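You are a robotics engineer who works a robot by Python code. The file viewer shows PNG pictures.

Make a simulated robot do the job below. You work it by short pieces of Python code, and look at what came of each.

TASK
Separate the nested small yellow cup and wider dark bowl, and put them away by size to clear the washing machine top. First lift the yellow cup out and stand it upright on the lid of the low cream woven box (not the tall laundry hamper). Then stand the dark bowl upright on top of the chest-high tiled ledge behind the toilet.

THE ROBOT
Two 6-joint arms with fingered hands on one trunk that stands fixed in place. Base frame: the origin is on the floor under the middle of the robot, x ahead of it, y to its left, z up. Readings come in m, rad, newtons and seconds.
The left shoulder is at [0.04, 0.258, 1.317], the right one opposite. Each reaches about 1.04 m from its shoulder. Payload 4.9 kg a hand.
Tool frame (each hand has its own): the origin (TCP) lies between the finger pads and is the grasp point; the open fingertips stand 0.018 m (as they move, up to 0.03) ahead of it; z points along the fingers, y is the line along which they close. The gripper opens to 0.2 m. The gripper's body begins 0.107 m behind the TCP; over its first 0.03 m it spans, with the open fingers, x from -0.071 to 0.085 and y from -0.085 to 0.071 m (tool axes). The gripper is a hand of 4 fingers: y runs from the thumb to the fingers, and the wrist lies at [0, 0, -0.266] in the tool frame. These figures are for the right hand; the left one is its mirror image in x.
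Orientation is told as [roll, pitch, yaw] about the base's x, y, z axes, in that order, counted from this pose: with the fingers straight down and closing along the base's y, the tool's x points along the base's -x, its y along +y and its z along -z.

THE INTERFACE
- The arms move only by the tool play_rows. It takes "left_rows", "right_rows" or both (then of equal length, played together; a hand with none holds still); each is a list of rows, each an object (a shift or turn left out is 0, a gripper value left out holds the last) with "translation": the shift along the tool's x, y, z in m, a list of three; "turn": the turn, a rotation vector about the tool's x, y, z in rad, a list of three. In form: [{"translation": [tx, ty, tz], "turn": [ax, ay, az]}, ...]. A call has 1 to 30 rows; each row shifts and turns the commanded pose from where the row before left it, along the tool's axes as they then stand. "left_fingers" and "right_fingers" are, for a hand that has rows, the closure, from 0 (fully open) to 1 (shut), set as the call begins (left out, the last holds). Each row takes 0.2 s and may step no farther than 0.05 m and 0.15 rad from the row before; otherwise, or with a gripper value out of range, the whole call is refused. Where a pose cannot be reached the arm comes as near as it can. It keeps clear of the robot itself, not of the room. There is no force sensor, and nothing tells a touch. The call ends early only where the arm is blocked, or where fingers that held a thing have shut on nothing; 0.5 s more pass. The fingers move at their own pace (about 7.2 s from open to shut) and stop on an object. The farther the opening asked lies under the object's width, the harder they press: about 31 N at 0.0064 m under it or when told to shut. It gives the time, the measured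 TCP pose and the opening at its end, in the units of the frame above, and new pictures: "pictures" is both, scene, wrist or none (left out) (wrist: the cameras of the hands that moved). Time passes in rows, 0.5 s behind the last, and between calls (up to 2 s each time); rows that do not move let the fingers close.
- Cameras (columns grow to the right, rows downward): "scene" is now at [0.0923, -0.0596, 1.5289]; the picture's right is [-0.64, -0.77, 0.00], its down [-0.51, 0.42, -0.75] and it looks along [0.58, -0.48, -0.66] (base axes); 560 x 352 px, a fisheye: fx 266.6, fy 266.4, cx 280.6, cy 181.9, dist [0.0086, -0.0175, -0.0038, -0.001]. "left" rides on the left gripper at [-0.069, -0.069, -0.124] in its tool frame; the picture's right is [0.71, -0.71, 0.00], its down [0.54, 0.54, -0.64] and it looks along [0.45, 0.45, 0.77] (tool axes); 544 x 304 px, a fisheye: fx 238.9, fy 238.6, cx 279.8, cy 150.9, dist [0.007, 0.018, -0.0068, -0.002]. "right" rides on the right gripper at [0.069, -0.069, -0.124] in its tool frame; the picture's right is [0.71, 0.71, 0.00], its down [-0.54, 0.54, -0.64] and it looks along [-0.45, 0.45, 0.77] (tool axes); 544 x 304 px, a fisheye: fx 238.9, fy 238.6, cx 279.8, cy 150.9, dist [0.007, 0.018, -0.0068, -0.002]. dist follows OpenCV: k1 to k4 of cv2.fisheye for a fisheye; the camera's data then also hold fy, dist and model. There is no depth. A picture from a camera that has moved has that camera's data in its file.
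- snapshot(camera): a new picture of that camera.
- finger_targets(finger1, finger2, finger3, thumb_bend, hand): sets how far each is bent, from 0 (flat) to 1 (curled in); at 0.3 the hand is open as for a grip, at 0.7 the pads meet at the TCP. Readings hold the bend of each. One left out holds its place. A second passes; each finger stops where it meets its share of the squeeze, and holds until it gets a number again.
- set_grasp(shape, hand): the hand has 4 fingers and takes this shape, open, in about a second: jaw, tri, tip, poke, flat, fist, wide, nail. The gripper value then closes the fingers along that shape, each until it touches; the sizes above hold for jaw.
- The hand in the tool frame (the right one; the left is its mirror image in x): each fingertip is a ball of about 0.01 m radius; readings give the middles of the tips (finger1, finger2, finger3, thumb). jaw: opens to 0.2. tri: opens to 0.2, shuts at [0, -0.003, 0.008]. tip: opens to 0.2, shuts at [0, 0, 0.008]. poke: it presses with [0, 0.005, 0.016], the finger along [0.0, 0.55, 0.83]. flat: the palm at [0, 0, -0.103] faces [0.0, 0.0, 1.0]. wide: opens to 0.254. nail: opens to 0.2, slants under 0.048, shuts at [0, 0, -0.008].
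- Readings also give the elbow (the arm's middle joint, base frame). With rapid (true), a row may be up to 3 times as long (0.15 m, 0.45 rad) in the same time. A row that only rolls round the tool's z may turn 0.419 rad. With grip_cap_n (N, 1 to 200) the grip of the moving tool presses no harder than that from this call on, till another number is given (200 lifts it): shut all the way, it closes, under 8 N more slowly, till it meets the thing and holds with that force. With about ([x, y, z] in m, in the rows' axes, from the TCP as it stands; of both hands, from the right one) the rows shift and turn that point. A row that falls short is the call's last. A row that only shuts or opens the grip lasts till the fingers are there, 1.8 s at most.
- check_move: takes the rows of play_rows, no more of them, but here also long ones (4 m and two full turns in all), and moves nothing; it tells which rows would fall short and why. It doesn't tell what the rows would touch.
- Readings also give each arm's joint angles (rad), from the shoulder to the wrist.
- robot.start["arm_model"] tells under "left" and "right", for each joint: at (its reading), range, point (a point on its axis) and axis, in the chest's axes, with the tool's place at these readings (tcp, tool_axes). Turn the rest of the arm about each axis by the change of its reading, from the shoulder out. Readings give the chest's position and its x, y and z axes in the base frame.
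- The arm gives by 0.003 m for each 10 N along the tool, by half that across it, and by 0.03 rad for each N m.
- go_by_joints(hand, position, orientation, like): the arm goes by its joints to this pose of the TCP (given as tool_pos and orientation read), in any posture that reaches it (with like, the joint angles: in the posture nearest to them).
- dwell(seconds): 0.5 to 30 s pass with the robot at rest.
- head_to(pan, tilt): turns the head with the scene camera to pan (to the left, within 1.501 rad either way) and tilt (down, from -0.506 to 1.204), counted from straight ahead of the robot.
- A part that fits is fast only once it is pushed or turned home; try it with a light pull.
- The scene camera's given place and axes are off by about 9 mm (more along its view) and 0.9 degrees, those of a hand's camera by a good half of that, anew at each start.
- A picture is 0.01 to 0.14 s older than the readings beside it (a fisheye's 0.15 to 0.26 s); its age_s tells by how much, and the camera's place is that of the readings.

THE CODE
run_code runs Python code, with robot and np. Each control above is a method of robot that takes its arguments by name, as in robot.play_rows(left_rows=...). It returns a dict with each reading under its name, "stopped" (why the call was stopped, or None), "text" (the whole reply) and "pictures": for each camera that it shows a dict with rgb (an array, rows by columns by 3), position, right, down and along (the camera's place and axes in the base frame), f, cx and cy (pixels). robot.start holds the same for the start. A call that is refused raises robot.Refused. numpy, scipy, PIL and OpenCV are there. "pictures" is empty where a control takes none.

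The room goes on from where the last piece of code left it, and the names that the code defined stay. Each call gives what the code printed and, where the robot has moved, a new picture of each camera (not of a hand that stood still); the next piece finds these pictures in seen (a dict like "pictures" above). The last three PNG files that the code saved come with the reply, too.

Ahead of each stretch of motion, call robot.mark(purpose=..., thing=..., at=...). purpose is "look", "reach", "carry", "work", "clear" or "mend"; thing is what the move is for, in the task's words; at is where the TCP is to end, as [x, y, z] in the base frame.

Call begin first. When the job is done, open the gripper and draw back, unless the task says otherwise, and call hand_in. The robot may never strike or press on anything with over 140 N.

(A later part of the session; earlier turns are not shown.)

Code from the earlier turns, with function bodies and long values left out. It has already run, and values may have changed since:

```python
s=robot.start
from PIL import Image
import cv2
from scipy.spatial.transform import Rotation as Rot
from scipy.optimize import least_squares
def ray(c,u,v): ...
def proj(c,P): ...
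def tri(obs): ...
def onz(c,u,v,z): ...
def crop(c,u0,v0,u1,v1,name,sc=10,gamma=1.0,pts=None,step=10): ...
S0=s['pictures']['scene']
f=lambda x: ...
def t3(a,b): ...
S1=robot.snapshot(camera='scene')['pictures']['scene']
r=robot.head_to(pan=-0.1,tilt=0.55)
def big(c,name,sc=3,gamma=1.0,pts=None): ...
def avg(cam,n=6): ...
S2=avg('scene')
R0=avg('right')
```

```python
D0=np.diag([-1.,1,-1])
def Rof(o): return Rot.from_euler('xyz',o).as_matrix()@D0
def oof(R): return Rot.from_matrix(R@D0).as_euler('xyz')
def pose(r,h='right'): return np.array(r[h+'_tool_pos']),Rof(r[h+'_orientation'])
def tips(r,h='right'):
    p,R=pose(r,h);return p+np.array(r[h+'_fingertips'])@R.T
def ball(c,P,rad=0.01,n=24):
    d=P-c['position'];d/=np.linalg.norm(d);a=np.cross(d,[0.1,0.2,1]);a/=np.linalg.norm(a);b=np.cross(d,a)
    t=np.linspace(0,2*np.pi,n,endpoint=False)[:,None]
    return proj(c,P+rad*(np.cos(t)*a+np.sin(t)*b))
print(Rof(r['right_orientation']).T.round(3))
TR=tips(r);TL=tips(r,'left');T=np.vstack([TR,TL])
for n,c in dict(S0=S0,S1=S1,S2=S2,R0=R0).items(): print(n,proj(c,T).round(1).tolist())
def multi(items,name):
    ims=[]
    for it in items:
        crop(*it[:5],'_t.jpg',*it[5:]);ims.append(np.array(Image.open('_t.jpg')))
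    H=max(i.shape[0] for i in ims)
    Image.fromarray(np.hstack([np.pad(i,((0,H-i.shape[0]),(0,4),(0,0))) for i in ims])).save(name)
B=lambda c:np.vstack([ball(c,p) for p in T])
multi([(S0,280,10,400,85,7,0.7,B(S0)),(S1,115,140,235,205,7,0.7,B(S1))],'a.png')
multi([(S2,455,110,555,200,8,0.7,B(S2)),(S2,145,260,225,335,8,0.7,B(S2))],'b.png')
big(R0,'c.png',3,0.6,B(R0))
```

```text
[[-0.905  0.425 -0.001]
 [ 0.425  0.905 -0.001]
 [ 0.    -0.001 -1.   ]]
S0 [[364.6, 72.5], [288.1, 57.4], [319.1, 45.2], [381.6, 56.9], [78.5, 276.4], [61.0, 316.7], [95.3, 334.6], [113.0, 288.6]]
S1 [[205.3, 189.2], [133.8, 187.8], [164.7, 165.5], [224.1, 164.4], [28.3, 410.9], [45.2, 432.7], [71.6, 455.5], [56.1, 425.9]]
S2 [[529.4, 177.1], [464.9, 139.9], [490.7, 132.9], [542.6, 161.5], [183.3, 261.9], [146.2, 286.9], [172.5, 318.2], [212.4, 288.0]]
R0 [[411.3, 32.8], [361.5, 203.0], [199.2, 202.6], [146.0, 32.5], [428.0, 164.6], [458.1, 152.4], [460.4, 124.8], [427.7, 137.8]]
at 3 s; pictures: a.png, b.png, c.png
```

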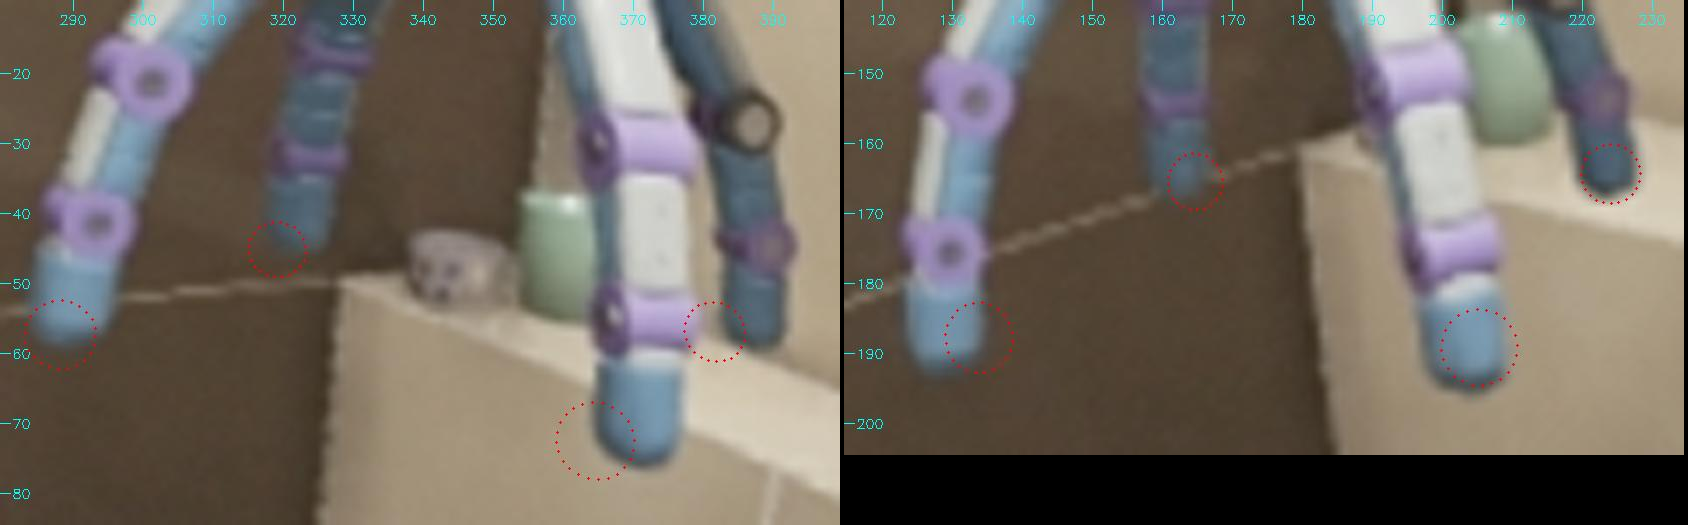

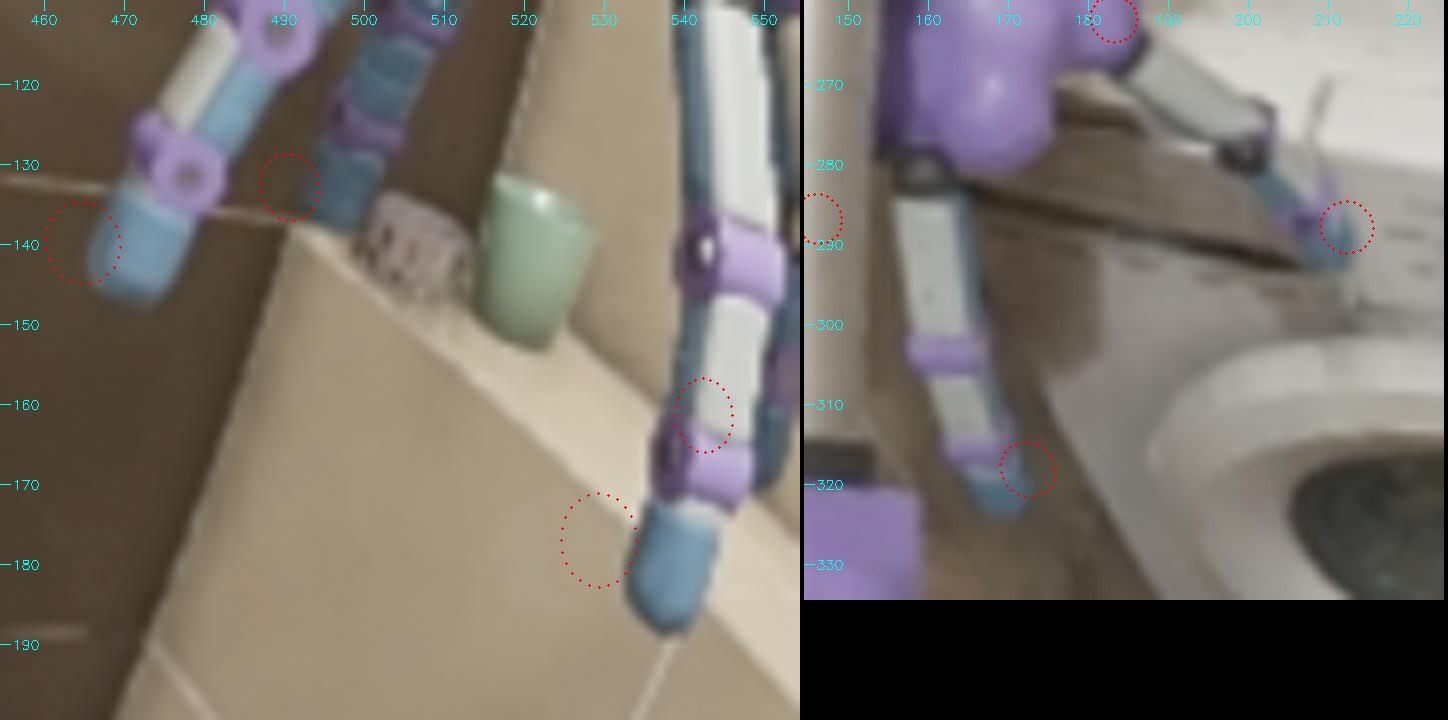

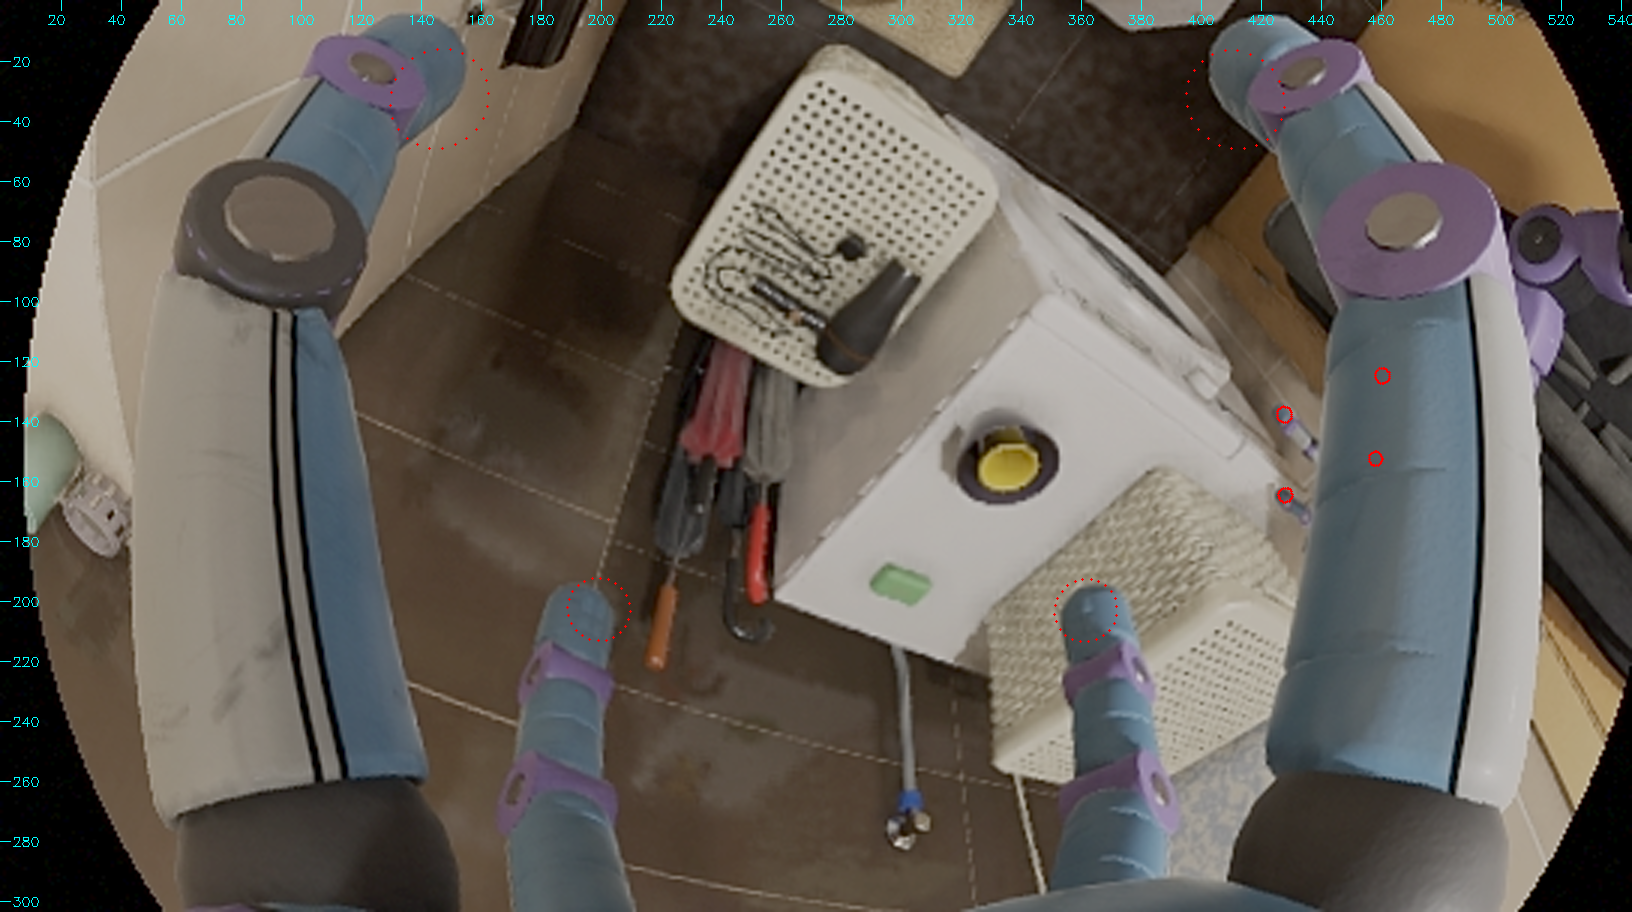

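```python
def corr(c,e):
    A=np.array([c['right'],c['down'],c['along']]).T
    U,_,Vt=np.linalg.svd(A);A=U@Vt
    d=dict(c);d['position']=np.array(c['position'])+A@e[:3];A2=A@Rot.from_rotvec(e[3:6]).as_matrix()
    d['right'],d['down'],d['along']=A2.T;return d
CAM=dict(S0=S0,S1=S1,S2=S2,R0=R0)
known=[('S0',TR[0],371.0,70.4,1),('S0',TR[1],289.9,53.6,1),('S0',TR[2],322.2,41.1,1),('S0',TR[3],387.3,55.0,1),
('S1',TR[0],203.2,190,1),('S1',TR[1],128.7,187.6,1),('S1',TR[2],162.1,163.6,1),('S1',TR[3],223.3,163.2,1),
('S2',TR[0],537.8,182.9,1),('S2',TR[1],470.8,142.5,1),('S2',TR[2],496.4,134.2,1),('S2',TL[2],169.3,320.9,1),('S2',TL[3],209.7,290,1),
('R0',TR[0],419.2,21,.5),('R0',TR[1],364.8,205.7,.7),('R0',TR[2],192.8,205.3,.7),('R0',TR[3],137.5,20.8,.5),('R0',TL[0],427.4,164.9,.7),('R0',TL[3],426.8,137.2,.7)]
g=lambda a,b:(f(a),f(b))
feat={'cup':dict(S0=(173.9,199.5),S2=(306.7,236.0),R0=(335.8,155.2),S1=g(210,1023)),
'soap':dict(S0=(155.2,168.3),S2=g(892,597),R0=(299.7,194.3),S1=g(137,929)),
'wmback':dict(S0=g(541,439),S2=g(979,562),R0=g(775,598),S1=g(188,852)),
'blue':dict(S0=g(321,345),S2=g(801,398),R0=g(910,801)),
'plug':dict(S0=g(741,696),S2=g(1075,876),R0=g(850,246)),
'orange':dict(S0=g(613,318),S2=g(1083,473),R0=g(656,661),S1=g(225,716)),
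'candle':dict(S0=(345,47.7),S2=(506.8,140.8),R0=g(97,515)),
'ledgecorner':dict(S0=(328,49.6),S1=(179.8,161),S2=(490.8,137.7)),
'ledgejoint':dict(S0=g(1173,232),S1=g(722,529),R0=g(93,186)),
'tileX':dict(S0=g(1133,414),S1=g(730,708),S2=g(1537,728)),
'floorcorner':dict(S0=g(924,697),S2=g(1225,935),R0=g(574,126),S1=g(639,1020)),
'holder':dict(S0=g(1103,558),S1=g(751,851),S2=g(1453,861)),
}
def BA(verbose=True):
    names=list(feat);P0=[tri([(CAM[k],*uv) for k,uv in feat[n].items()])[0] for n in names]
    def res(x):
        C={k:corr(c,x[:6] if k[0]=='S' else x[6:12]) for k,c in CAM.items()}
        out=[x[:6]/np.array([.007,.007,.012,.012,.012,.012])*.5,x[6:12]/np.array([.004,.004,.007,.007,.007,.007])*.5]
        for k,P,u,v,w in known: out.append((proj(C[k],P)[0]-[u,v])*w)
        for i,n in enumerate(names):
            for k,uv in feat[n].items(): out.append(proj(C[k],x[12+3*i:15+3*i])[0]-uv)
        return np.concatenate(out)
    o=least_squares(res,np.r_[np.zeros(12),np.ravel(P0)],loss='soft_l1',x_scale=0.01)
    x=o.x;cov=np.linalg.inv(o.jac.T@o.jac)*0.25;sd=np.sqrt(np.diag(cov))
    if verbose:
        print('eS',x[:6].round(4),sd[:6].round(4),'\neR',x[6:12].round(4),sd[6:12].round(4));print(o.fun[12:].round(1).reshape(-1,2).tolist())
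        for i,n in enumerate(names): print(n,x[12+3*i:15+3*i].round(4),sd[12+3*i:15+3*i].round(4))
    return x[:6],x[6:12]
eS,eR=BA()
```

```text
eS [-0.0007 -0.0081  0.019  -0.0123 -0.0003 -0.0112] [0.0013 0.0008 0.0007 0.0014 0.002  0.0007] 
eR [-0.0004  0.0015  0.0119  0.002   0.0071  0.0008] [0.0007 0.0005 0.0007 0.0016 0.0023 0.0021]
[[-1.0, 0.0], [0.4, -0.1], [0.2, 0.4], [-0.4, -0.4], [-0.5, -0.0], [0.6, -0.1], [-0.2, 0.4], [-0.4, 0.3], [-0.8, -0.4], [1.0, -0.2], [0.6, 0.9], [0.2, -1.5], [0.6, -1.2], [0.2, 0.6], [-0.1, -0.8], [0.6, -0.7], [-1.1, 0.3], [0.4, -0.2], [0.7, 0.2], [0.2, -0.2], [0.4, 0.1], [-0.1, 0.2], [-0.4, 0.7], [0.3, -0.2], [0.2, 0.2], [-0.0, 0.4], [-0.3, 0.5], [0.1, 0.1], [0.3, -0.2], [-0.1, -0.3], [-0.7, 0.1], [-0.0, -0.0], [-0.0, -0.3], [-0.0, -0.3], [0.3, 0.4], [0.1, -0.1], [0.0, 0.4], [0.0, 0.1], [0.8, -0.1], [-0.1, 0.3], [-0.5, 0.8], [0.3, 0.1], [-0.1, 0.0], [0.0, 0.1], [0.4, 0.0], [-0.2, -0.1], [-0.2, 0.1], [-0.2, 0.0], [-0.5, 0.1], [-0.3, -0.3], [0.1, -0.4], [0.1, 0.2], [-0.1, 0.1], [0.1, 0.0], [-0.2, -0.3], [0.0, -0.0], [0.2, 0.0], [-0.2, 0.2], [-0.3, -1.0], [0.1, 0.8]]
cup [ 0.7912 -0.1691  0.9059] [0.0032 0.0013 0.0031]
soap [ 1.0782 -0.178   0.8569] [0.0056 0.0017 0.0041]
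wmback [ 1.1806 -0.3361  0.8448] [0.0069 0.002  0.0046]
blue [ 1.3371 -0.0597  1.0711] [0.0076 0.0022 0.0033]
plug [ 0.7094 -0.3891  0.6392] [0.0035 0.0019 0.0053]
orange [ 1.1802 -0.492   1.0021] [0.007  0.0024 0.0038]
candle [ 0.8013 -0.9831  1.2739] [0.0082 0.0093 0.0038]
ledgecorner [ 0.9027 -0.9935  1.2402] [0.0213 0.0245 0.0083]
ledgejoint [ 0.531  -0.9084  1.2442] [0.0029 0.0056 0.0031]
tileX [ 0.5193 -0.8885  1.0036] [0.0107 0.0201 0.0133]
floorcorner [ 0.8654 -0.9488  0.0172] [0.0085 0.0087 0.0164]
holder [ 0.5175 -0.9129  0.7368] [0.0136 0.0266 0.0248]
at 3 s; pictures: none, as the robot has not moved
```

```python
C={k:corr(c,eS if k[0]=='S' else eR) for k,c in CAM.items()}
def onplane(c,u,v,p0,n):
    d=ray(c,u,v);return c['position']+d*((p0-c['position'])@n)/(d@n)
p,R=pose(r)
for k,uv in [('S0',(301.3,21)),('S0',(293.7,41.4)),('S1',(133,153.7)),('S1',(129.6,175.3)),('S2',(489,113.4)),('S2',(478,131.3))]:
    print(k,((onplane(C[k],*uv,p+R[:,0]*.012,R[:,0])-p)@R).round(4))
print('base',((onplane(C['S1'],146,123,p,R[:,0])-p)@R).round(4))
print('cambox',((onplane(C['S1'],226,99.5,p,R[:,0]+R[:,1])-p)@R).round(4))
print('box back right',tri([(C['S0'],*g(312,390)),(C['R0'],*g(1000,768)),(C['S2'],*g(783,433))]))
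for z in (1.09,1.11):
  print('lid',z,[onz(C['S2'],*g(*q),z).round(3).tolist() for q in [(783,433),(583,426),(445,582),(715,612)]])
print('wm',[onz(C['S2'],*g(*q),.847).round(3).tolist() for q in [(979,562),(980,848),(722,777),(560,762)]])
print('ledge front',[onz(C['S1'],*g(*q),1.244).round(3).tolist() for q in [(541,484),(722,529),(900,572),(1108,620),(1365,677)]])
print('ledge back',[onz(C['S1'],*g(*q),1.244).round(3).tolist() for q in [(690,470),(793,490),(950,522),(1110,556),(1360,603)]])
AM=s['arm_model'];CH=np.array(s['chest position'])
def fk(q,h='right',full=False):
    m=AM[h];Rr=np.eye(3);t=np.zeros(3);pts=[]
    for i in range(7):
        a=np.array(m['axis'][i]);pt=np.array(m['point'][i]);pts.append(Rr@pt+t+CH)
        if i==2: continue
        Ri=Rot.from_rotvec(a/np.linalg.norm(a)*(q[i]-m['at'][i])).as_matrix()
        t=t+Rr@(pt-Ri@pt);Rr=Rr@Ri
    P=Rr@np.array(m['tcp'])+t+CH;RR=Rr@np.array(m['tool_axes']).T
    return (P,RR,np.array(pts)) if full else (P,RR)
IDX=[0,1,3,4,5,6]
def ik(P,Rt,q0,h='right'):
    rg=np.array(AM[h]['range'])[IDX]
    def res(x):
        q=np.zeros(7);q[IDX]=x;p_,R_=fk(q,h)
        return np.r_[p_-P,0.3*Rot.from_matrix(R_@Rt.T).as_rotvec()]
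    o=least_squares(res,np.clip(np.array(q0)[IDX],rg[:,0]+1e-4,rg[:,1]-1e-4),bounds=(rg[:,0],rg[:,1]),max_nfev=60)
    q=np.zeros(7);q[IDX]=o.x;return q,np.linalg.norm(o.fun)
def ikall(P,Rt,h='right',n=14):
    rg=np.array(AM[h]['range']);rs=np.random.RandomState(0);sol=[]
    for _ in range(n):
        q,e=ik(P,Rt,rs.uniform(rg[:,0],rg[:,1]),h)
        if e<5e-4 and all(np.abs(q-x).max()>.05 for x in sol): sol.append(q)
    return [x.round(2).tolist() for x in sol]
def Rtool(yaw,tilt=0,az=0):
    # yaw about vertical, then fingers leaned by tilt toward azimuth az
    ax=np.array([np.sin(az),-np.cos(az),0])
    return Rot.from_rotvec(ax*tilt).as_matrix()@Rof([0,0,yaw])
print(fk(r['right_joint angles']),Rtool(0,.3,0)[:,2])
for yaw in (-1.2,-0.44,0.4):
  print('cup',yaw,ikall(np.array([.76,-.175,.905]),Rtool(yaw,.2,0.3)))
  print('lid',yaw,ikall(np.array([.77,.08,1.17]),Rtool(yaw+.5,.26,0.8)))
```

```text
S0 [ 0.012   0.0941 -0.0583]
S0 [ 0.012   0.1073 -0.0191]
S1 [ 0.012   0.0932 -0.0585]
S1 [ 0.012   0.1065 -0.0197]
S2 [ 0.012   0.0953 -0.0581]
S2 [ 0.012   0.1086 -0.0197]
base [ 0.      0.0579 -0.1092]
cambox [ 0.077  -0.077  -0.1421]
box back right (array([ 1.1204, -0.0281,  1.1044]), [0.0067, 0.005, 0.0022])
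lid 1.09 [[1.156, -0.027, 1.09], [1.216, 0.267, 1.09], [0.818, 0.347, 1.09], [0.749, 0.049, 1.09]]
lid 1.11 [[1.111, -0.026, 1.11], [1.168, 0.255, 1.11], [0.788, 0.332, 1.11], [0.722, 0.047, 1.11]]
wm [[1.176, -0.333, 0.847], [0.631, -0.209, 0.847], [0.757, 0.064, 0.847], [0.785, 0.261, 0.847]]
ledge front [[0.889, -0.982, 1.244], [0.53, -0.911, 1.244], [0.29, -0.865, 1.244], [0.068, -0.826, 1.244], [-0.185, -0.786, 1.244]]
ledge back [[0.712, -1.13, 1.244], [0.519, -1.093, 1.244], [0.281, -1.045, 1.244], [0.077, -1.004, 1.244], [-0.223, -0.971, 1.244]]
(array([ 0.44309766, -0.50398902,  1.40067155]), array([[-9.05430471e-01,  4.24473664e-01,  1.21281550e-03],
       [ 4.24472645e-01,  9.05431193e-01, -9.13586416e-04],
       [-1.52830430e-03, -4.02951863e-04, -9.99998852e-01]])) [ 0.29552021  0.         -0.95533649]
cup -1.2 [[0.77, -0.12, 0.0, 1.11, 2.4, 2.08, 2.13], [0.77, -0.12, 0.0, 1.11, 0.67, -2.08, 0.4]]
lid -1.2 []
cup -0.44 [[0.77, -0.12, 0.0, 1.11, 2.4, 2.08, 1.37], [0.77, -0.12, 0.0, 1.11, 0.67, -2.08, -0.36]]
lid -0.44 []
cup 0.4 [[0.77, -0.12, 0.0, 1.11, 2.4, 2.08, 0.53], [0.77, -0.12, 0.0, 1.11, 0.67, -2.08, -1.2]]
lid 0.4 []
at 3 s; pictures: none, as the robot has not moved
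```

```python
def wristq(W,h='right',br=0):
    def res(x):
        q=np.zeros(7);q[[0,1,3]]=x;return fk(q,h,True)[2][5]-W
    o=least_squares(res,[0.9,0,1.0] if br==0 else [0.1,2.4,1.5],max_nfev=40)
    return o.x.round(2).tolist(),round(float(np.linalg.norm(o.fun)),3)
for nm,P in [('cupc',[.791,-.169,.915]),('lid',[.79,.10,1.18]),('lid2',[.80,.13,1.18]),('lidrim',[.775,.10,1.175])]:
  for tilt in (.2,.3,.4,.5):
    print(nm,tilt,[(az,)+wristq(np.array(P)-.266*Rtool(0,tilt,az)[:,2]) for az in (0,0.6,1.0,1.4)])
for nm,P in [('cupc',[.791,-.169,.915]),('cuprim',[.775,-.137,.91])]:
  for tilt in (.4,.5,.6,.7):
    print('L',nm,tilt,[(az,)+wristq(np.array(P)-.266*Rtool(0,tilt,az)[:,2],'left') for az in (-0.6,-1.0,-1.4)])
for P in ([.15,-.92,1.31],[.3,-.945,1.31],[.45,-.975,1.31]):
  for tilt in (0,.1,.2,.3,.4,.5):
    print('ledge',P,tilt,[(az,)+wristq(np.array(P)-.266*Rtool(0,tilt,az)[:,2]) for az in (-1.2,-1.5,-1.77)])
```

```text
cupc 0.2 [(0, [0.89, -0.14, 0.93], 0.0), (0.6, [0.91, -0.09, 0.89], 0.0), (1.0, [0.97, -0.06, 0.78], 0.0), (1.4, [1.08, -0.05, 0.59], 0.0)]
cupc 0.3 [(0, [0.79, -0.15, 1.08], 0.0), (0.6, [0.83, -0.07, 1.03], 0.0), (1.0, [0.91, -0.03, 0.89], 0.0), (1.4, [1.04, -0.02, 0.64], 0.0)]
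cupc 0.4 [(0, [0.7, -0.16, 1.21], 0.0), (0.6, [0.75, -0.05, 1.14], 0.0), (1.0, [0.85, -0.0, 0.97], 0.0), (1.4, [1.02, 0.02, 0.66], 0.0)]
cupc 0.5 [(0, [0.62, -0.17, 1.31], 0.0), (0.6, [0.68, -0.03, 1.23], 0.0), (1.0, [0.8, 0.03, 1.03], 0.0), (1.4, [1.0, 0.05, 0.67], 0.0)]
lid 0.2 [(0, [1.65, -0.47, 0.17], 0.02), (0.6, [1.65, -0.43, 0.17], 0.015), (1.0, [1.65, -0.41, 0.17], 0.023), (1.4, [1.64, -0.39, 0.17], 0.037)]
lid 0.3 [(0, [1.53, -0.49, 0.37], 0.0), (0.6, [1.45, -0.44, 0.51], 0.0), (1.0, [1.64, -0.39, 0.17], 0.001), (1.4, [1.63, -0.36, 0.17], 0.023)]
lid 0.4 [(0, [1.32, -0.54, 0.7], 0.0), (0.6, [1.28, -0.46, 0.79], 0.0), (1.0, [1.37, -0.39, 0.64], 0.0), (1.4, [1.62, -0.33, 0.17], 0.01)]
lid 0.5 [(0, [1.19, -0.58, 0.89], 0.0), (0.6, [1.16, -0.48, 0.97], 0.0), (1.0, [1.25, -0.38, 0.83], 0.0), (1.4, [1.51, -0.31, 0.35], 0.0)]
lid2 0.2 [(0, [1.64, -0.5, 0.17], 0.042), (0.6, [1.64, -0.46, 0.17], 0.037), (1.0, [1.64, -0.43, 0.17], 0.044), (1.4, [1.64, -0.42, 0.17], 0.058)]
lid2 0.3 [(0, [1.64, -0.51, 0.17], 0.019), (0.6, [1.64, -0.45, 0.17], 0.01), (1.0, [1.64, -0.42, 0.17], 0.021), (1.4, [1.63, -0.39, 0.17], 0.043)]
lid2 0.4 [(0, [1.52, -0.54, 0.36], 0.0), (0.6, [1.4, -0.47, 0.57], 0.0), (1.0, [1.59, -0.4, 0.24], 0.0), (1.4, [1.62, -0.36, 0.17], 0.029)]
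lid2 0.5 [(0, [1.31, -0.58, 0.69], 0.0), (0.6, [1.25, -0.49, 0.82], 0.0), (1.0, [1.35, -0.4, 0.64], 0.0), (1.4, [1.61, -0.34, 0.17], 0.016)]
lidrim 0.2 [(0, [1.64, -0.48, 0.17], 0.006), (0.6, [1.64, -0.44, 0.17], 0.001), (1.0, [1.64, -0.41, 0.17], 0.008), (1.4, [1.64, -0.39, 0.17], 0.023)]
lidrim 0.3 [(0, [1.39, -0.52, 0.6], 0.0), (0.6, [1.35, -0.46, 0.68], 0.0), (1.0, [1.42, -0.41, 0.55], 0.0), (1.4, [1.63, -0.37, 0.17], 0.009)]
lidrim 0.4 [(0, [1.24, -0.56, 0.82], 0.0), (0.6, [1.21, -0.48, 0.9], 0.0), (1.0, [1.29, -0.41, 0.78], 0.0), (1.4, [1.5, -0.35, 0.4], 0.0)]
lidrim 0.5 [(0, [1.12, -0.61, 0.98], 0.0), (0.6, [1.11, -0.5, 1.06], 0.0), (1.0, [1.19, -0.4, 0.94], 0.0), (1.4, [1.37, -0.33, 0.6], 0.0)]
L cupc 0.4 [(-0.6, [1.24, -0.5, 0.17], 0.004), (-1.0, [1.25, -0.45, 0.17], 0.016), (-1.4, [1.26, -0.41, 0.17], 0.044)]
L cupc 0.5 [(-0.6, [0.97, -0.52, 0.59], 0.0), (-1.0, [1.17, -0.43, 0.28], 0.0), (-1.4, [1.25, -0.39, 0.17], 0.034)]
L cupc 0.6 [(-0.6, [0.83, -0.53, 0.78], 0.0), (-1.0, [0.98, -0.43, 0.58], 0.0), (-1.4, [1.23, -0.36, 0.17], 0.025)]
L cupc 0.7 [(-0.6, [0.72, -0.54, 0.91], 0.0), (-1.0, [0.87, -0.42, 0.72], 0.0), (-1.4, [1.21, -0.33, 0.17], 0.019)]
L cuprim 0.4 [(-0.6, [0.94, -0.5, 0.67], 0.0), (-1.0, [1.06, -0.43, 0.49], 0.0), (-1.4, [1.25, -0.38, 0.17], 0.018)]
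L cuprim 0.5 [(-0.6, [0.81, -0.51, 0.85], 0.0), (-1.0, [0.92, -0.43, 0.7], 0.0), (-1.4, [1.24, -0.35, 0.17], 0.009)]
L cuprim 0.6 [(-0.6, [0.7, -0.52, 0.98], 0.0), (-1.0, [0.83, -0.42, 0.83], 0.0), (-1.4, [1.22, -0.33, 0.17], 0.001)]
L cuprim 0.7 [(-0.6, [0.62, -0.53, 1.08], 0.0), (-1.0, [0.75, -0.4, 0.92], 0.0), (-1.4, [1.08, -0.31, 0.39], 0.0)]
ledge [0.15, -0.92, 1.31] 0 [(-1.2, [1.17, 1.57, 0.79], 0.017), (-1.5, [1.17, 1.57, 0.79], 0.017), (-1.77, [1.17, 1.57, 0.79], 0.017)]
ledge [0.15, -0.92, 1.31] 0.1 [(-1.2, [1.2, 1.57, 0.83], 0.039), (-1.5, [1.17, 1.57, 0.84], 0.038), (-1.77, [1.15, 1.57, 0.84], 0.036)]
ledge [0.15, -0.92, 1.31] 0.2 [(-1.2, [1.23, 1.57, 0.86], 0.062), (-1.5, [1.17, 1.57, 0.88], 0.06), (-1.77, [1.13, 1.57, 0.89], 0.055)]
ledge [0.15, -0.92, 1.31] 0.3 [(-1.2, [1.25, 1.57, 0.89], 0.085), (-1.5, [1.17, 1.57, 0.92], 0.083), (-1.77, [1.1, 1.57, 0.94], 0.075)]
ledge [0.15, -0.92, 1.31] 0.4 [(-1.2, [1.27, 1.57, 0.92], 0.109), (-1.5, [1.16, 1.57, 0.97], 0.106), (-1.77, [1.07, 1.57, 0.99], 0.095)]
ledge [0.15, -0.92, 1.31] 0.5 [(-1.2, [1.29, 1.57, 0.95], 0.134), (-1.5, [1.15, 1.57, 1.01], 0.129), (-1.77, [1.03, 1.57, 1.03], 0.115)]
ledge [0.3, -0.945, 1.31] 0 [(-1.2, [-0.6, 2.05, 0.17], 0.006), (-1.5, [-0.6, 2.05, 0.17], 0.006), (-1.77, [-0.6, 2.05, 0.17], 0.006)]
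ledge [0.3, -0.945, 1.31] 0.1 [(-1.2, [1.65, 1.18, 0.62], 0.0), (-1.5, [1.66, 1.17, 0.61], 0.0), (-1.77, [-0.16, 1.99, 0.57], 0.0)]
ledge [0.3, -0.945, 1.31] 0.2 [(-1.2, [0.35, 1.81, 0.86], 0.0), (-1.5, [0.23, 1.86, 0.84], 0.0), (-1.77, [1.41, 1.23, 0.8], 0.0)]
ledge [0.3, -0.945, 1.31] 0.3 [(-1.2, [0.82, 1.57, 0.99], 0.009), (-1.5, [0.71, 1.61, 1.02], 0.0), (-1.77, [0.32, 1.81, 0.96], 0.0)]
ledge [0.3, -0.945, 1.31] 0.4 [(-1.2, [0.82, 1.57, 1.01], 0.034), (-1.5, [0.75, 1.57, 1.06], 0.02), (-1.77, [0.7, 1.57, 1.09], 0.002)]
ledge [0.3, -0.945, 1.31] 0.5 [(-1.2, [0.81, 1.57, 1.04], 0.058), (-1.5, [0.73, 1.57, 1.1], 0.041), (-1.77, [0.67, 1.57, 1.13], 0.017)]
ledge [0.45, -0.975, 1.31] 0 [(-1.2, [-0.85, 2.16, 0.17], 0.093), (-1.5, [-0.85, 2.16, 0.17], 0.093), (-1.77, [-0.85, 2.16, 0.17], 0.093)]
ledge [0.45, -0.975, 1.31] 0.1 [(-1.2, [-0.84, 2.17, 0.17], 0.067), (-1.5, [-0.85, 2.18, 0.17], 0.069), (-1.77, [-0.86, 2.18, 0.17], 0.073)]
ledge [0.45, -0.975, 1.31] 0.2 [(-1.2, [1.99, 0.97, 0.17], 0.041), (-1.5, [1.98, 0.95, 0.17], 0.046), (-1.77, [-0.88, 2.2, 0.17], 0.054)]
ledge [0.45, -0.975, 1.31] 0.3 [(-1.2, [1.99, 0.96, 0.17], 0.015), (-1.5, [1.97, 0.94, 0.17], 0.022), (-1.77, [-0.9, 2.22, 0.17], 0.034)]
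ledge [0.45, -0.975, 1.31] 0.4 [(-1.2, [1.67, 1.0, 0.51], 0.0), (-1.5, [1.86, 0.93, 0.29], 0.0), (-1.77, [-0.93, 2.24, 0.17], 0.015)]
ledge [0.45, -0.975, 1.31] 0.5 [(-1.2, [-0.26, 2.05, 0.79], 0.0), (-1.5, [1.49, 1.0, 0.68], 0.0), (-1.77, [-0.78, 2.24, 0.38], 0.0)]
at 3 s; pictures: none, as the robot has not moved
```

```python
for az,tilt in ((0.5,.3),(0.7,.35)):
  Rg=Rtool(az-np.pi/2,tilt,az)
  print('cup',az,ikall(np.array([.77,-.185,.905]),Rg))
  print('hover',az,ikall(np.array([.70,-.225,1.12]),Rg))
for az,tilt in ((1.0,.3),(1.0,.35),(1.0,.45)):
  print('lid',az,tilt,ikall(np.array([.778,.072,1.17]),Rtool(az-np.pi/2,tilt,az)),ikall(np.array([.778,.072,1.21]),Rtool(az-np.pi/2,tilt,az)))
print('bowl',ikall(np.array([.79,-.17,.905]),Rtool(-0.8,.12,0)))
print('ledge',ikall(np.array([.3,-.95,1.31]),Rtool(-0.8-1.77,.12,-1.77)))
q0=np.array(r['right_joint angles'])
for q1 in ikall(np.array([.70,-.225,1.12]),Rtool(.6-np.pi/2,.33,.6)):
    print(q1)
    for t in np.linspace(0,1,11):
        P,Rr,pts=fk(q0+(np.array(q1)-q0)*t,full=True);print(round(t,1),P.round(2),Rr[:,2].round(2),pts[3].round(2),pts[5].round(2))
```

```text
cup 0.5 [[0.74, -0.06, 0.0, 1.16, 2.57, 1.99, 2.04], [0.74, -0.06, 0.0, 1.16, 0.74, -1.99, 0.21]]
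hover 0.5 []
cup 0.7 [[0.73, -0.02, 0.0, 1.16, 2.69, 1.98, 1.84], [0.73, -0.02, 0.0, 1.16, 0.85, -1.97, -0.0]]
hover 0.7 []
lid 1.0 0.3 [[1.36, -0.38, 0.0, 0.65, 2.45, 2.23, 1.74], [1.36, -0.38, 0.0, 0.65, 0.9, -2.23, 0.2]] [[1.47, -0.37, 0.0, 0.57, 2.47, 2.25, 1.74], [1.47, -0.37, 0.0, 0.57, 0.95, -2.25, 0.22]]
lid 1.0 0.35 [[1.3, -0.38, 0.0, 0.75, 2.45, 2.25, 1.73], [1.3, -0.38, 0.0, 0.75, 0.92, -2.25, 0.2]] [[1.4, -0.37, 0.0, 0.69, 2.46, 2.28, 1.72], [1.4, -0.37, 0.0, 0.69, 0.98, -2.28, 0.24]]
lid 1.0 0.45 [[1.2, -0.37, 0.0, 0.92, 2.49, 2.23, 1.73], [1.2, -0.37, 0.0, 0.92, 0.95, -2.23, 0.18]] [[1.29, -0.36, 0.0, 0.87, 2.49, 2.28, 1.72], [1.29, -0.36, 0.0, 0.87, 1.01, -2.28, 0.24]]
bowl [[0.97, -0.13, 0.0, 0.77, 2.4, 1.99, 1.81], [0.97, -0.13, 0.0, 0.77, 0.57, -1.98, -0.02]]
ledge [[-0.16, 1.99, 0.0, 0.57, 2.61, -2.17, 0.82]]
at 3 s; pictures: none, as the robot has not moved
```

```python
qn=[0.9,-0.06,0,1.2,2.5,2.2,1.9]
for P in ([.74,-.22,1.05],[.76,-.22,1.08],[.76,-.26,1.12],[.76,-.32,1.15],[.75,-.38,1.2]):
  for az,tilt in ((0.6,.33),(0.3,.33)):
    q1,e=ik(np.array(P),Rtool(az-np.pi/2,tilt,az),qn)
    a=fk(q0)[0];b=np.array(P);dev=0
    for t in np.linspace(0,1,21):
        X=fk(q0+(q1-q0)*t)[0];u=np.clip((X-a)@(b-a)/((b-a)@(b-a)),0,1);dev=max(dev,np.linalg.norm(X-a-u*(b-a)))
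    print(P,az,q1.round(2),round(e,4),'dev',round(dev,3))
q1,e=ik(np.array([.76,-.26,1.12]),Rtool(.5-np.pi/2,.33,.5),qn)
for t in np.linspace(0,1,11):
    P,Rr,pts=fk(q0+(np.array(q1)-q0)*t,full=True);print(round(t,1),P.round(2),Rr[:,2].round(2),pts[3].round(2),pts[5].round(2))
def rel(P0,R0_,P1,R1): return dict(translation=(R0_.T@(P1-P0)).tolist(),turn=Rot.from_matrix(R0_.T@R1).as_rotvec().tolist())
print(robot.check_move(right_rows=[rel(*pose(r),np.array([.76,-.26,1.12]),Rtool(.5-np.pi/2,.33,.5))])['text'])
```

```text
[0.74, -0.22, 1.05] 0.6 [0.82 0.02 0.   1.41 2.35 2.53 1.63] 0.0 dev 0.345
[0.74, -0.22, 1.05] 0.3 [ 0.79 -0.03  0.    1.46  2.23  2.5   1.91] 0.0 dev 0.325
[0.76, -0.22, 1.08] 0.6 [0.91 0.02 0.   1.32 2.34 2.54 1.62] 0.0 dev 0.35
[0.76, -0.22, 1.08] 0.3 [ 0.88 -0.02  0.    1.37  2.23  2.52  1.9 ] 0.0 dev 0.33
[0.76, -0.26, 1.12] 0.6 [0.98 0.1  0.   1.3  2.3  2.67 1.5 ] 0.0 dev 0.346
[0.76, -0.26, 1.12] 0.3 [0.95 0.06 0.   1.36 2.19 2.65 1.78] 0.0 dev 0.326
[0.76, -0.32, 1.15] 0.6 [1.04 0.21 0.   1.25 2.33 2.74 1.4 ] 0.0 dev 0.375
[0.76, -0.32, 1.15] 0.3 [1.01 0.18 0.   1.32 2.23 2.72 1.69] 0.0 dev 0.352
[0.75, -0.38, 1.2] 0.6 [1.14 0.32 0.   1.18 2.29 2.86 1.24] 0.0067 dev 0.409
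[0.75, -0.38, 1.2] 0.3 [1.1  0.29 0.   1.27 2.19 2.86 1.52] 0.0047 dev 0.386
0.0 [ 0.44 -0.5   1.4 ] [ 0. -0. -1.] [ 0.05 -0.49  1.61] [ 0.44 -0.5   1.67]
0.1 [ 0.43 -0.42  1.43] [ 0.04  0.59 -0.81] [ 0.03 -0.55  1.55] [ 0.42 -0.58  1.64]
0.2 [ 0.4  -0.39  1.51] [-0.04  0.95 -0.31] [ 0.03 -0.6   1.48] [ 0.41 -0.64  1.6 ]
0.3 [ 0.35 -0.43  1.61] [-0.24  0.93  0.26] [ 0.05 -0.62  1.39] [ 0.41 -0.68  1.54]
0.4 [ 0.3  -0.55  1.65] [-0.51  0.56  0.66] [ 0.08 -0.63  1.31] [ 0.43 -0.7   1.48]
0.5 [ 0.29 -0.7   1.61] [-0.7  -0.02  0.72] [ 0.12 -0.62  1.24] [ 0.47 -0.69  1.42]
0.6 [ 0.33 -0.81  1.48] [-0.7  -0.57  0.43] [ 0.17 -0.58  1.18] [ 0.52 -0.66  1.37]
0.7 [ 0.44 -0.83  1.32] [-0.48 -0.87 -0.08] [ 0.23 -0.53  1.14] [ 0.57 -0.6   1.34]
0.8 [ 0.59 -0.73  1.17] [-0.14 -0.8  -0.58] [ 0.29 -0.46  1.12] [ 0.62 -0.52  1.33]
0.9 [ 0.71 -0.52  1.1 ] [ 0.18 -0.4  -0.9 ] [ 0.33 -0.38  1.12] [ 0.66 -0.42  1.34]
1.0 [ 0.76 -0.26  1.12] [ 0.28  0.16 -0.95] [ 0.36 -0.29  1.13] [ 0.68 -0.3   1.37]
right hand would fall short: row 1 (row 1: joint 2 at its end (1 is at the shoulder); short by 0.392 m and 0.559 rad; another posture of the arm reaches the last pose)
right fingertips at the last pose, as now bent (base frame): [[0.71, -0.162, 1.113], [0.853, -0.208, 1.149], [0.814, -0.353, 1.113], [0.671, -0.307, 1.078]]
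at 3 s; pictures: scene
```

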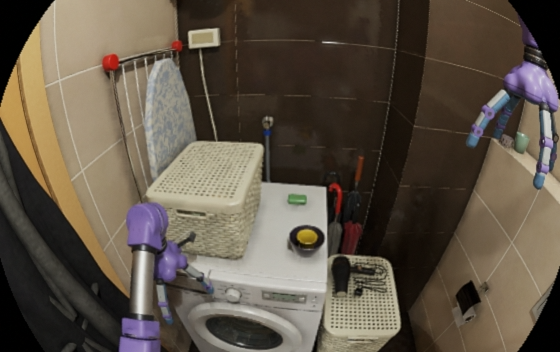

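```python
qn=[0.9,0.05,0,1.3,1.3,-2.4,0.6]
def devi(qa,qb):
    a=fk(qa)[0];b=fk(qb)[0];dev=0;zmin=9
    for t in np.linspace(0,1,21):
        X=fk(qa+(qb-qa)*t)[0];u=np.clip((X-a)@(b-a)/((b-a)@(b-a)),0,1);dev=max(dev,np.linalg.norm(X-a-u*(b-a)));zmin=min(zmin,X[2])
    return round(dev,3),round(zmin,3)
for P in ([.74,-.22,1.05],[.72,-.28,1.10],[.76,-.26,1.12],[.76,-.32,1.15],[.72,-.38,1.2]):
  for az,tilt in ((0.6,.33),(0.3,.6),(0.3,.9)):
    q1,e=ik(np.array(P),Rtool(az-np.pi/2,tilt,az),qn)
    print(P,az,tilt,q1.round(2),round(e,4),'dev',devi(q0,q1))
q1,e=ik(np.array([.72,-.28,1.10]),Rtool(.5-np.pi/2,.5,.5),qn);print(q1,e)
for t in np.linspace(0,1,11):
    P,Rr,pts=fk(q0+(np.array(q1)-q0)*t,full=True);print(round(t,1),P.round(2),Rr[:,2].round(2),pts[3].round(2),pts[5].round(2))
print('ledge',ik(np.array([.3,-.95,1.31]),Rtool(-0.8-1.77,.12,-1.77),[1.6,1.15,0,.6,1.8,-2.1,0.8]))
```

```text
[0.74, -0.22, 1.05] 0.6 0.33 [ 0.82  0.02  0.    1.41  1.23 -2.53  0.5 ] 0.0 dev (np.float64(0.407), np.float64(1.039))
[0.74, -0.22, 1.05] 0.3 0.6 [ 0.6   0.02  0.    1.7   0.92 -2.13  0.51] 0.0 dev (np.float64(0.331), np.float64(1.05))
[0.74, -0.22, 1.05] 0.3 0.9 [ 0.4   0.08  0.    1.87  0.81 -1.66  0.29] 0.0 dev (np.float64(0.26), np.float64(1.05))
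[0.72, -0.28, 1.1] 0.6 0.33 [ 0.86  0.16  0.    1.48  1.62 -2.83  0.77] 0.0 dev (np.float64(0.397), np.float64(1.086))
[0.72, -0.28, 1.1] 0.3 0.6 [ 0.65  0.2   0.    1.76  1.22 -2.29  0.67] 0.0 dev (np.float64(0.325), np.float64(1.1))
[0.72, -0.28, 1.1] 0.3 0.9 [ 0.43  0.33  0.    1.94  1.06 -1.74  0.43] 0.0 dev (np.float64(0.255), np.float64(1.1))
[0.76, -0.26, 1.12] 0.6 0.33 [ 0.98  0.1   0.    1.3   1.41 -2.67  0.61] 0.0 dev (np.float64(0.428), np.float64(1.102))
[0.76, -0.26, 1.12] 0.3 0.6 [ 0.77  0.12  0.    1.62  1.11 -2.26  0.61] 0.0 dev (np.float64(0.351), np.float64(1.119))
[0.76, -0.26, 1.12] 0.3 0.9 [ 0.55  0.21  0.    1.82  0.99 -1.78  0.39] 0.0 dev (np.float64(0.279), np.float64(1.12))
[0.76, -0.32, 1.15] 0.6 0.33 [ 1.04  0.21  0.    1.25  1.56 -2.74  0.63] 0.0 dev (np.float64(0.439), np.float64(1.134))
[0.76, -0.32, 1.15] 0.3 0.6 [ 0.82  0.27  0.    1.58  1.28 -2.3   0.63] 0.0 dev (np.float64(0.361), np.float64(1.15))
[0.76, -0.32, 1.15] 0.3 0.9 [ 0.6   0.4   0.    1.78  1.17 -1.78  0.42] 0.0 dev (np.float64(0.288), np.float64(1.15))
[0.72, -0.38, 1.2] 0.6 0.33 [ 1.03  0.37  0.    1.34  1.85 -2.86  0.75] 0.0254 dev (np.float64(0.426), np.float64(1.178))
[0.72, -0.38, 1.2] 0.3 0.6 [ 0.85  0.46  0.    1.65  1.59 -2.44  0.79] 0.0 dev (np.float64(0.356), np.float64(1.2))
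[0.72, -0.38, 1.2] 0.3 0.9 [ 0.6   0.67  0.    1.85  1.43 -1.78  0.51] 0.0 dev (np.float64(0.285), np.float64(1.2))
[ 0.73733746  0.22227276  0.          1.63699416  1.43167224 -2.46537721
  0.61102066] 6.045716547685042e-09
0.0 [ 0.44 -0.5   1.4 ] [ 0. -0. -1.] [ 0.05 -0.49  1.61] [ 0.44 -0.5   1.67]
0.1 [ 0.53 -0.49  1.39] [ 0.37  0.28 -0.88] [ 0.04 -0.55  1.55] [ 0.43 -0.57  1.63]
0.2 [ 0.61 -0.48  1.44] [ 0.69  0.5  -0.53] [ 0.04 -0.59  1.48] [ 0.42 -0.61  1.58]
0.3 [ 0.66 -0.51  1.51] [ 0.87  0.49 -0.06] [ 0.05 -0.62  1.41] [ 0.43 -0.64  1.52]
0.4 [ 0.69 -0.59  1.54] [0.93 0.22 0.3 ] [ 0.07 -0.63  1.33] [ 0.45 -0.65  1.46]
0.5 [ 0.71 -0.68  1.51] [ 0.92 -0.15  0.36] [ 0.1  -0.62  1.25] [ 0.47 -0.64  1.41]
0.6 [ 0.74 -0.72  1.4 ] [ 0.9  -0.42  0.13] [ 0.14 -0.59  1.19] [ 0.5  -0.61  1.37]
0.7 [ 0.76 -0.68  1.27] [ 0.86 -0.44 -0.25] [ 0.19 -0.55  1.13] [ 0.53 -0.56  1.33]
0.8 [ 0.77 -0.56  1.16] [ 0.77 -0.24 -0.59] [ 0.23 -0.49  1.1 ] [ 0.57 -0.5   1.32]
0.9 [ 0.75 -0.41  1.11] [ 0.61  0.03 -0.79] [ 0.27 -0.42  1.07] [ 0.59 -0.42  1.32]
1.0 [ 0.72 -0.28  1.1 ] [ 0.42  0.23 -0.88] [ 0.31 -0.34  1.07] [ 0.61 -0.34  1.33]
ledge (array([ 1.76475422,  1.13114739,  0.        ,  0.51741612,  1.01668976,
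       -2.86233993,  1.01816647]), np.float64(0.0031880311650875574))
at 3 s; pictures: none, as the robot has not moved
```

```python
P1=np.array([.70,-.25,1.10]);R1=Rtool(.5-np.pi/2,.65,.45)
q1,e=ik(P1,R1,qn);print(q1.round(2),e,devi(q0,q1))
robot.mark(purpose="reach",thing="small yellow cup",at=P1.tolist())
try:
    r=robot.go_by_joints(hand='right',position=P1.tolist(),orientation=oof(R1).tolist(),like=q1.tolist());print(r['text'])
except robot.Refused as ex: print('refused',ex)
```

```text
[ 0.59  0.21  0.    1.84  1.31 -2.26  0.52] 4.98256401623775e-12 (np.float64(0.311), np.float64(1.1))
refused it found no way there; nothing moved
at 3 s; pictures: scene
```

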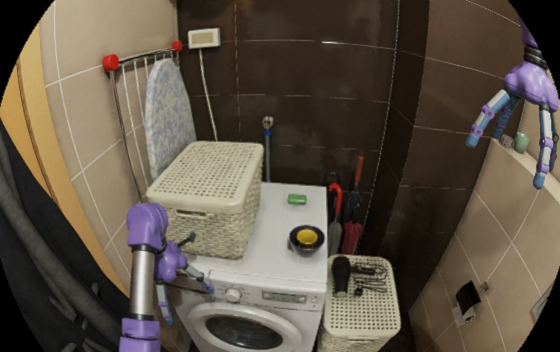

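```python
from scipy.optimize import minimize
PH=np.array([.765,-.19,1.0]);RH=Rtool(.55-np.pi/2,.35,.55)
qH,e=ik(PH,RH,qn);print(qH.round(2),e)
def plen(qa,qb):
    F=[fk(qa+(qb-qa)*t) for t in np.linspace(0,1,9)]
    return sum(np.linalg.norm(F[i+1][0]-F[i][0])+.1*Rot.from_matrix(F[i][1].T@F[i+1][1]).magnitude() for i in range(8))
def cost(x):
    q=np.zeros(7);q[IDX]=x;P,Rr=fk(q)
    return plen(q0,q)+np.linalg.norm(P-PH)+.1*Rot.from_matrix(Rr.T@RH).magnitude()+.01*np.sum((q-qH)**2)+.01*np.sum((q-q0)**2)
o=minimize(cost,[.35,.8,1.95,.6,-.9,.4],bounds=[(-.5,1.2),(0.1,1.0),(1.2,2.1),(-1,2),(-2.2,-.8),(-2,2)],options=dict(maxiter=30))
qv=np.zeros(7);qv[IDX]=o.x;print(qv.round(2),o.fun,devi(q0,qv))
for t in np.linspace(0,1,11):
    P,Rr,pts=fk(q0+(qv-q0)*t,full=True);print(round(t,1),P.round(2),Rr[:,2].round(2),Rr[:,1].round(2),pts[3].round(2),pts[5].round(2))
Pv,Rv=fk(qv);q=qv
for t in np.linspace(0,1,9):
    q,e=ik(Pv+(PH-Pv)*t,Rv@Rot.from_rotvec(t*Rot.from_matrix(Rv.T@RH).as_rotvec()).as_matrix(),q);print(q.round(2),round(e,4))
```

```text
[ 0.79 -0.04  0.    1.31  0.96 -2.25  0.34] 2.3141477388911322e-10
[-0.    0.32  0.    2.1   0.31 -0.8   0.27] 1.3386538042857345 (np.float64(0.11), np.float64(1.08))
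0.0 [ 0.44 -0.5   1.4 ] [ 0. -0. -1.] [ 0.42  0.91 -0.  ] [ 0.05 -0.49  1.61] [ 0.44 -0.5   1.67]
0.1 [ 0.49 -0.48  1.34] [ 0.15  0.24 -0.96] [0.14 0.95 0.26] [ 0.05 -0.55  1.56] [ 0.45 -0.55  1.59]
0.2 [ 0.54 -0.45  1.29] [ 0.3   0.49 -0.82] [-0.12  0.87  0.48] [ 0.06 -0.59  1.49] [ 0.46 -0.58  1.51]
0.3 [ 0.58 -0.4   1.27] [ 0.45  0.68 -0.59] [-0.32  0.73  0.6 ] [ 0.07 -0.62  1.41] [ 0.46 -0.58  1.43]
0.4 [ 0.62 -0.37  1.27] [ 0.58  0.75 -0.3 ] [-0.45  0.61  0.65] [ 0.07 -0.63  1.33] [ 0.47 -0.57  1.35]
0.5 [ 0.65 -0.36  1.28] [ 0.71  0.7  -0.03] [-0.5   0.53  0.68] [ 0.07 -0.62  1.25] [ 0.47 -0.55  1.28]
0.6 [ 0.68 -0.37  1.27] [0.82 0.55 0.17] [-0.48  0.49  0.73] [ 0.08 -0.6   1.18] [ 0.46 -0.51  1.22]
0.7 [ 0.7  -0.38  1.24] [0.91 0.33 0.24] [-0.38  0.45  0.81] [ 0.08 -0.56  1.11] [ 0.46 -0.47  1.18]
0.8 [ 0.71 -0.38  1.2 ] [0.97 0.14 0.19] [-0.22  0.38  0.9 ] [ 0.08 -0.51  1.04] [ 0.45 -0.42  1.15]
0.9 [ 0.71 -0.36  1.14] [1.   0.02 0.03] [-0.03  0.28  0.96] [ 0.07 -0.45  1.  ] [ 0.44 -0.37  1.13]
1.0 [ 0.69 -0.32  1.08] [ 0.99  0.01 -0.17] [0.17 0.18 0.97] [ 0.07 -0.37  0.96] [ 0.43 -0.32  1.12]
[-0.    0.32  0.    2.1   0.31 -0.8   0.27] 0.0
[ 0.08  0.28  0.    2.08  0.47 -1.02  0.2 ] 0.0
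[ 0.17  0.23  0.    2.04  0.59 -1.25  0.17] 0.0
[ 0.26  0.18  0.    1.98  0.69 -1.47  0.18] 0.0
[ 0.37  0.12  0.    1.9   0.76 -1.67  0.2 ] 0.0
[ 0.47  0.07  0.    1.79  0.82 -1.86  0.23] 0.0
[ 0.57  0.03  0.    1.66  0.88 -2.02  0.27] 0.0
[ 0.68 -0.01  0.    1.5   0.92 -2.15  0.31] 0.0
[ 0.79 -0.04  0.    1.31  0.96 -2.25  0.34] 0.0
at 3 s; pictures: none, as the robot has not moved
```

```python
qv=np.array([0.11,0.30,0,2.08,0.42,-1.0,0.25]);Pv,Rv=fk(qv);print(Pv,devi(q0,qv))
robot.mark(purpose="reach",thing="small yellow cup",at=Pv.tolist())
try:
    r=robot.go_by_joints(hand='right',position=Pv.tolist(),orientation=oof(Rv).tolist(),like=qv.tolist());print(r['text'])
except robot.Refused as ex: print('refused',ex)
```

```text
[ 0.71251279 -0.31563356  1.09744514] (np.float64(0.133), np.float64(1.097))
refused it found no way there; nothing moved
at 3 s; pictures: scene
```

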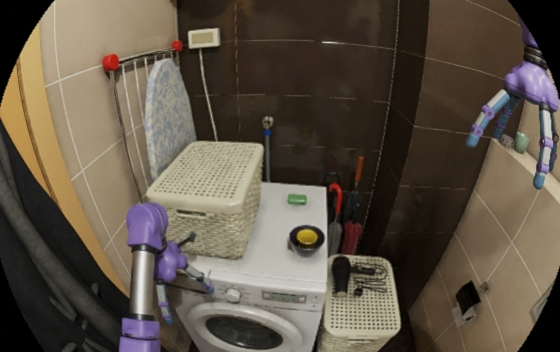

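```python
def rows_of(poses,start):
    out=[];P,Rr=start
    for Q,RQ in poses: out.append(rel(P,Rr,Q,RQ));P,Rr=Q,RQ
    return out
def rmax(rows): return max(np.linalg.norm(x['translation']) for x in rows).round(3),max(np.linalg.norm(x['turn']) for x in rows).round(3)
rows=rows_of([fk(q0+(qv-q0)*t) for t in np.linspace(0,1,29)[1:]],pose(r));print(rmax(rows))
o=robot.check_move(right_rows=rows);print(o['text']);print(o.keys())
print(robot.check_move(right_rows=[rel(*pose(r),Pv,Rv)])['text'])
print(oof(Rv),oof(R1))
```

```text
(np.float64(0.033), np.float64(0.153))
every row is in reach
right fingertips at the last pose, as now bent (base frame): [[0.713, -0.207, 1.076], [0.746, -0.293, 1.2], [0.727, -0.421, 1.116], [0.694, -0.336, 0.991]]
dict_keys(['stopped', 'text', 'every row is in reach', 'right fingertips at the last pose, as now bent (base frame)', 'pictures'])
right hand would fall short: row 1 (row 1: joint 6 at its end (1 is at the shoulder); short by 0.177 m and 0.628 rad; another posture of the arm reaches the last pose)
right fingertips at the last pose, as now bent (base frame): [[0.713, -0.207, 1.076], [0.746, -0.293, 1.2], [0.727, -0.421, 1.117], [0.694, -0.336, 0.992]]
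[ 1.31677186 -0.18896487 -1.50983559] [ 0.64939763 -0.03025133 -1.08097999]
at 3 s; pictures: scene
```

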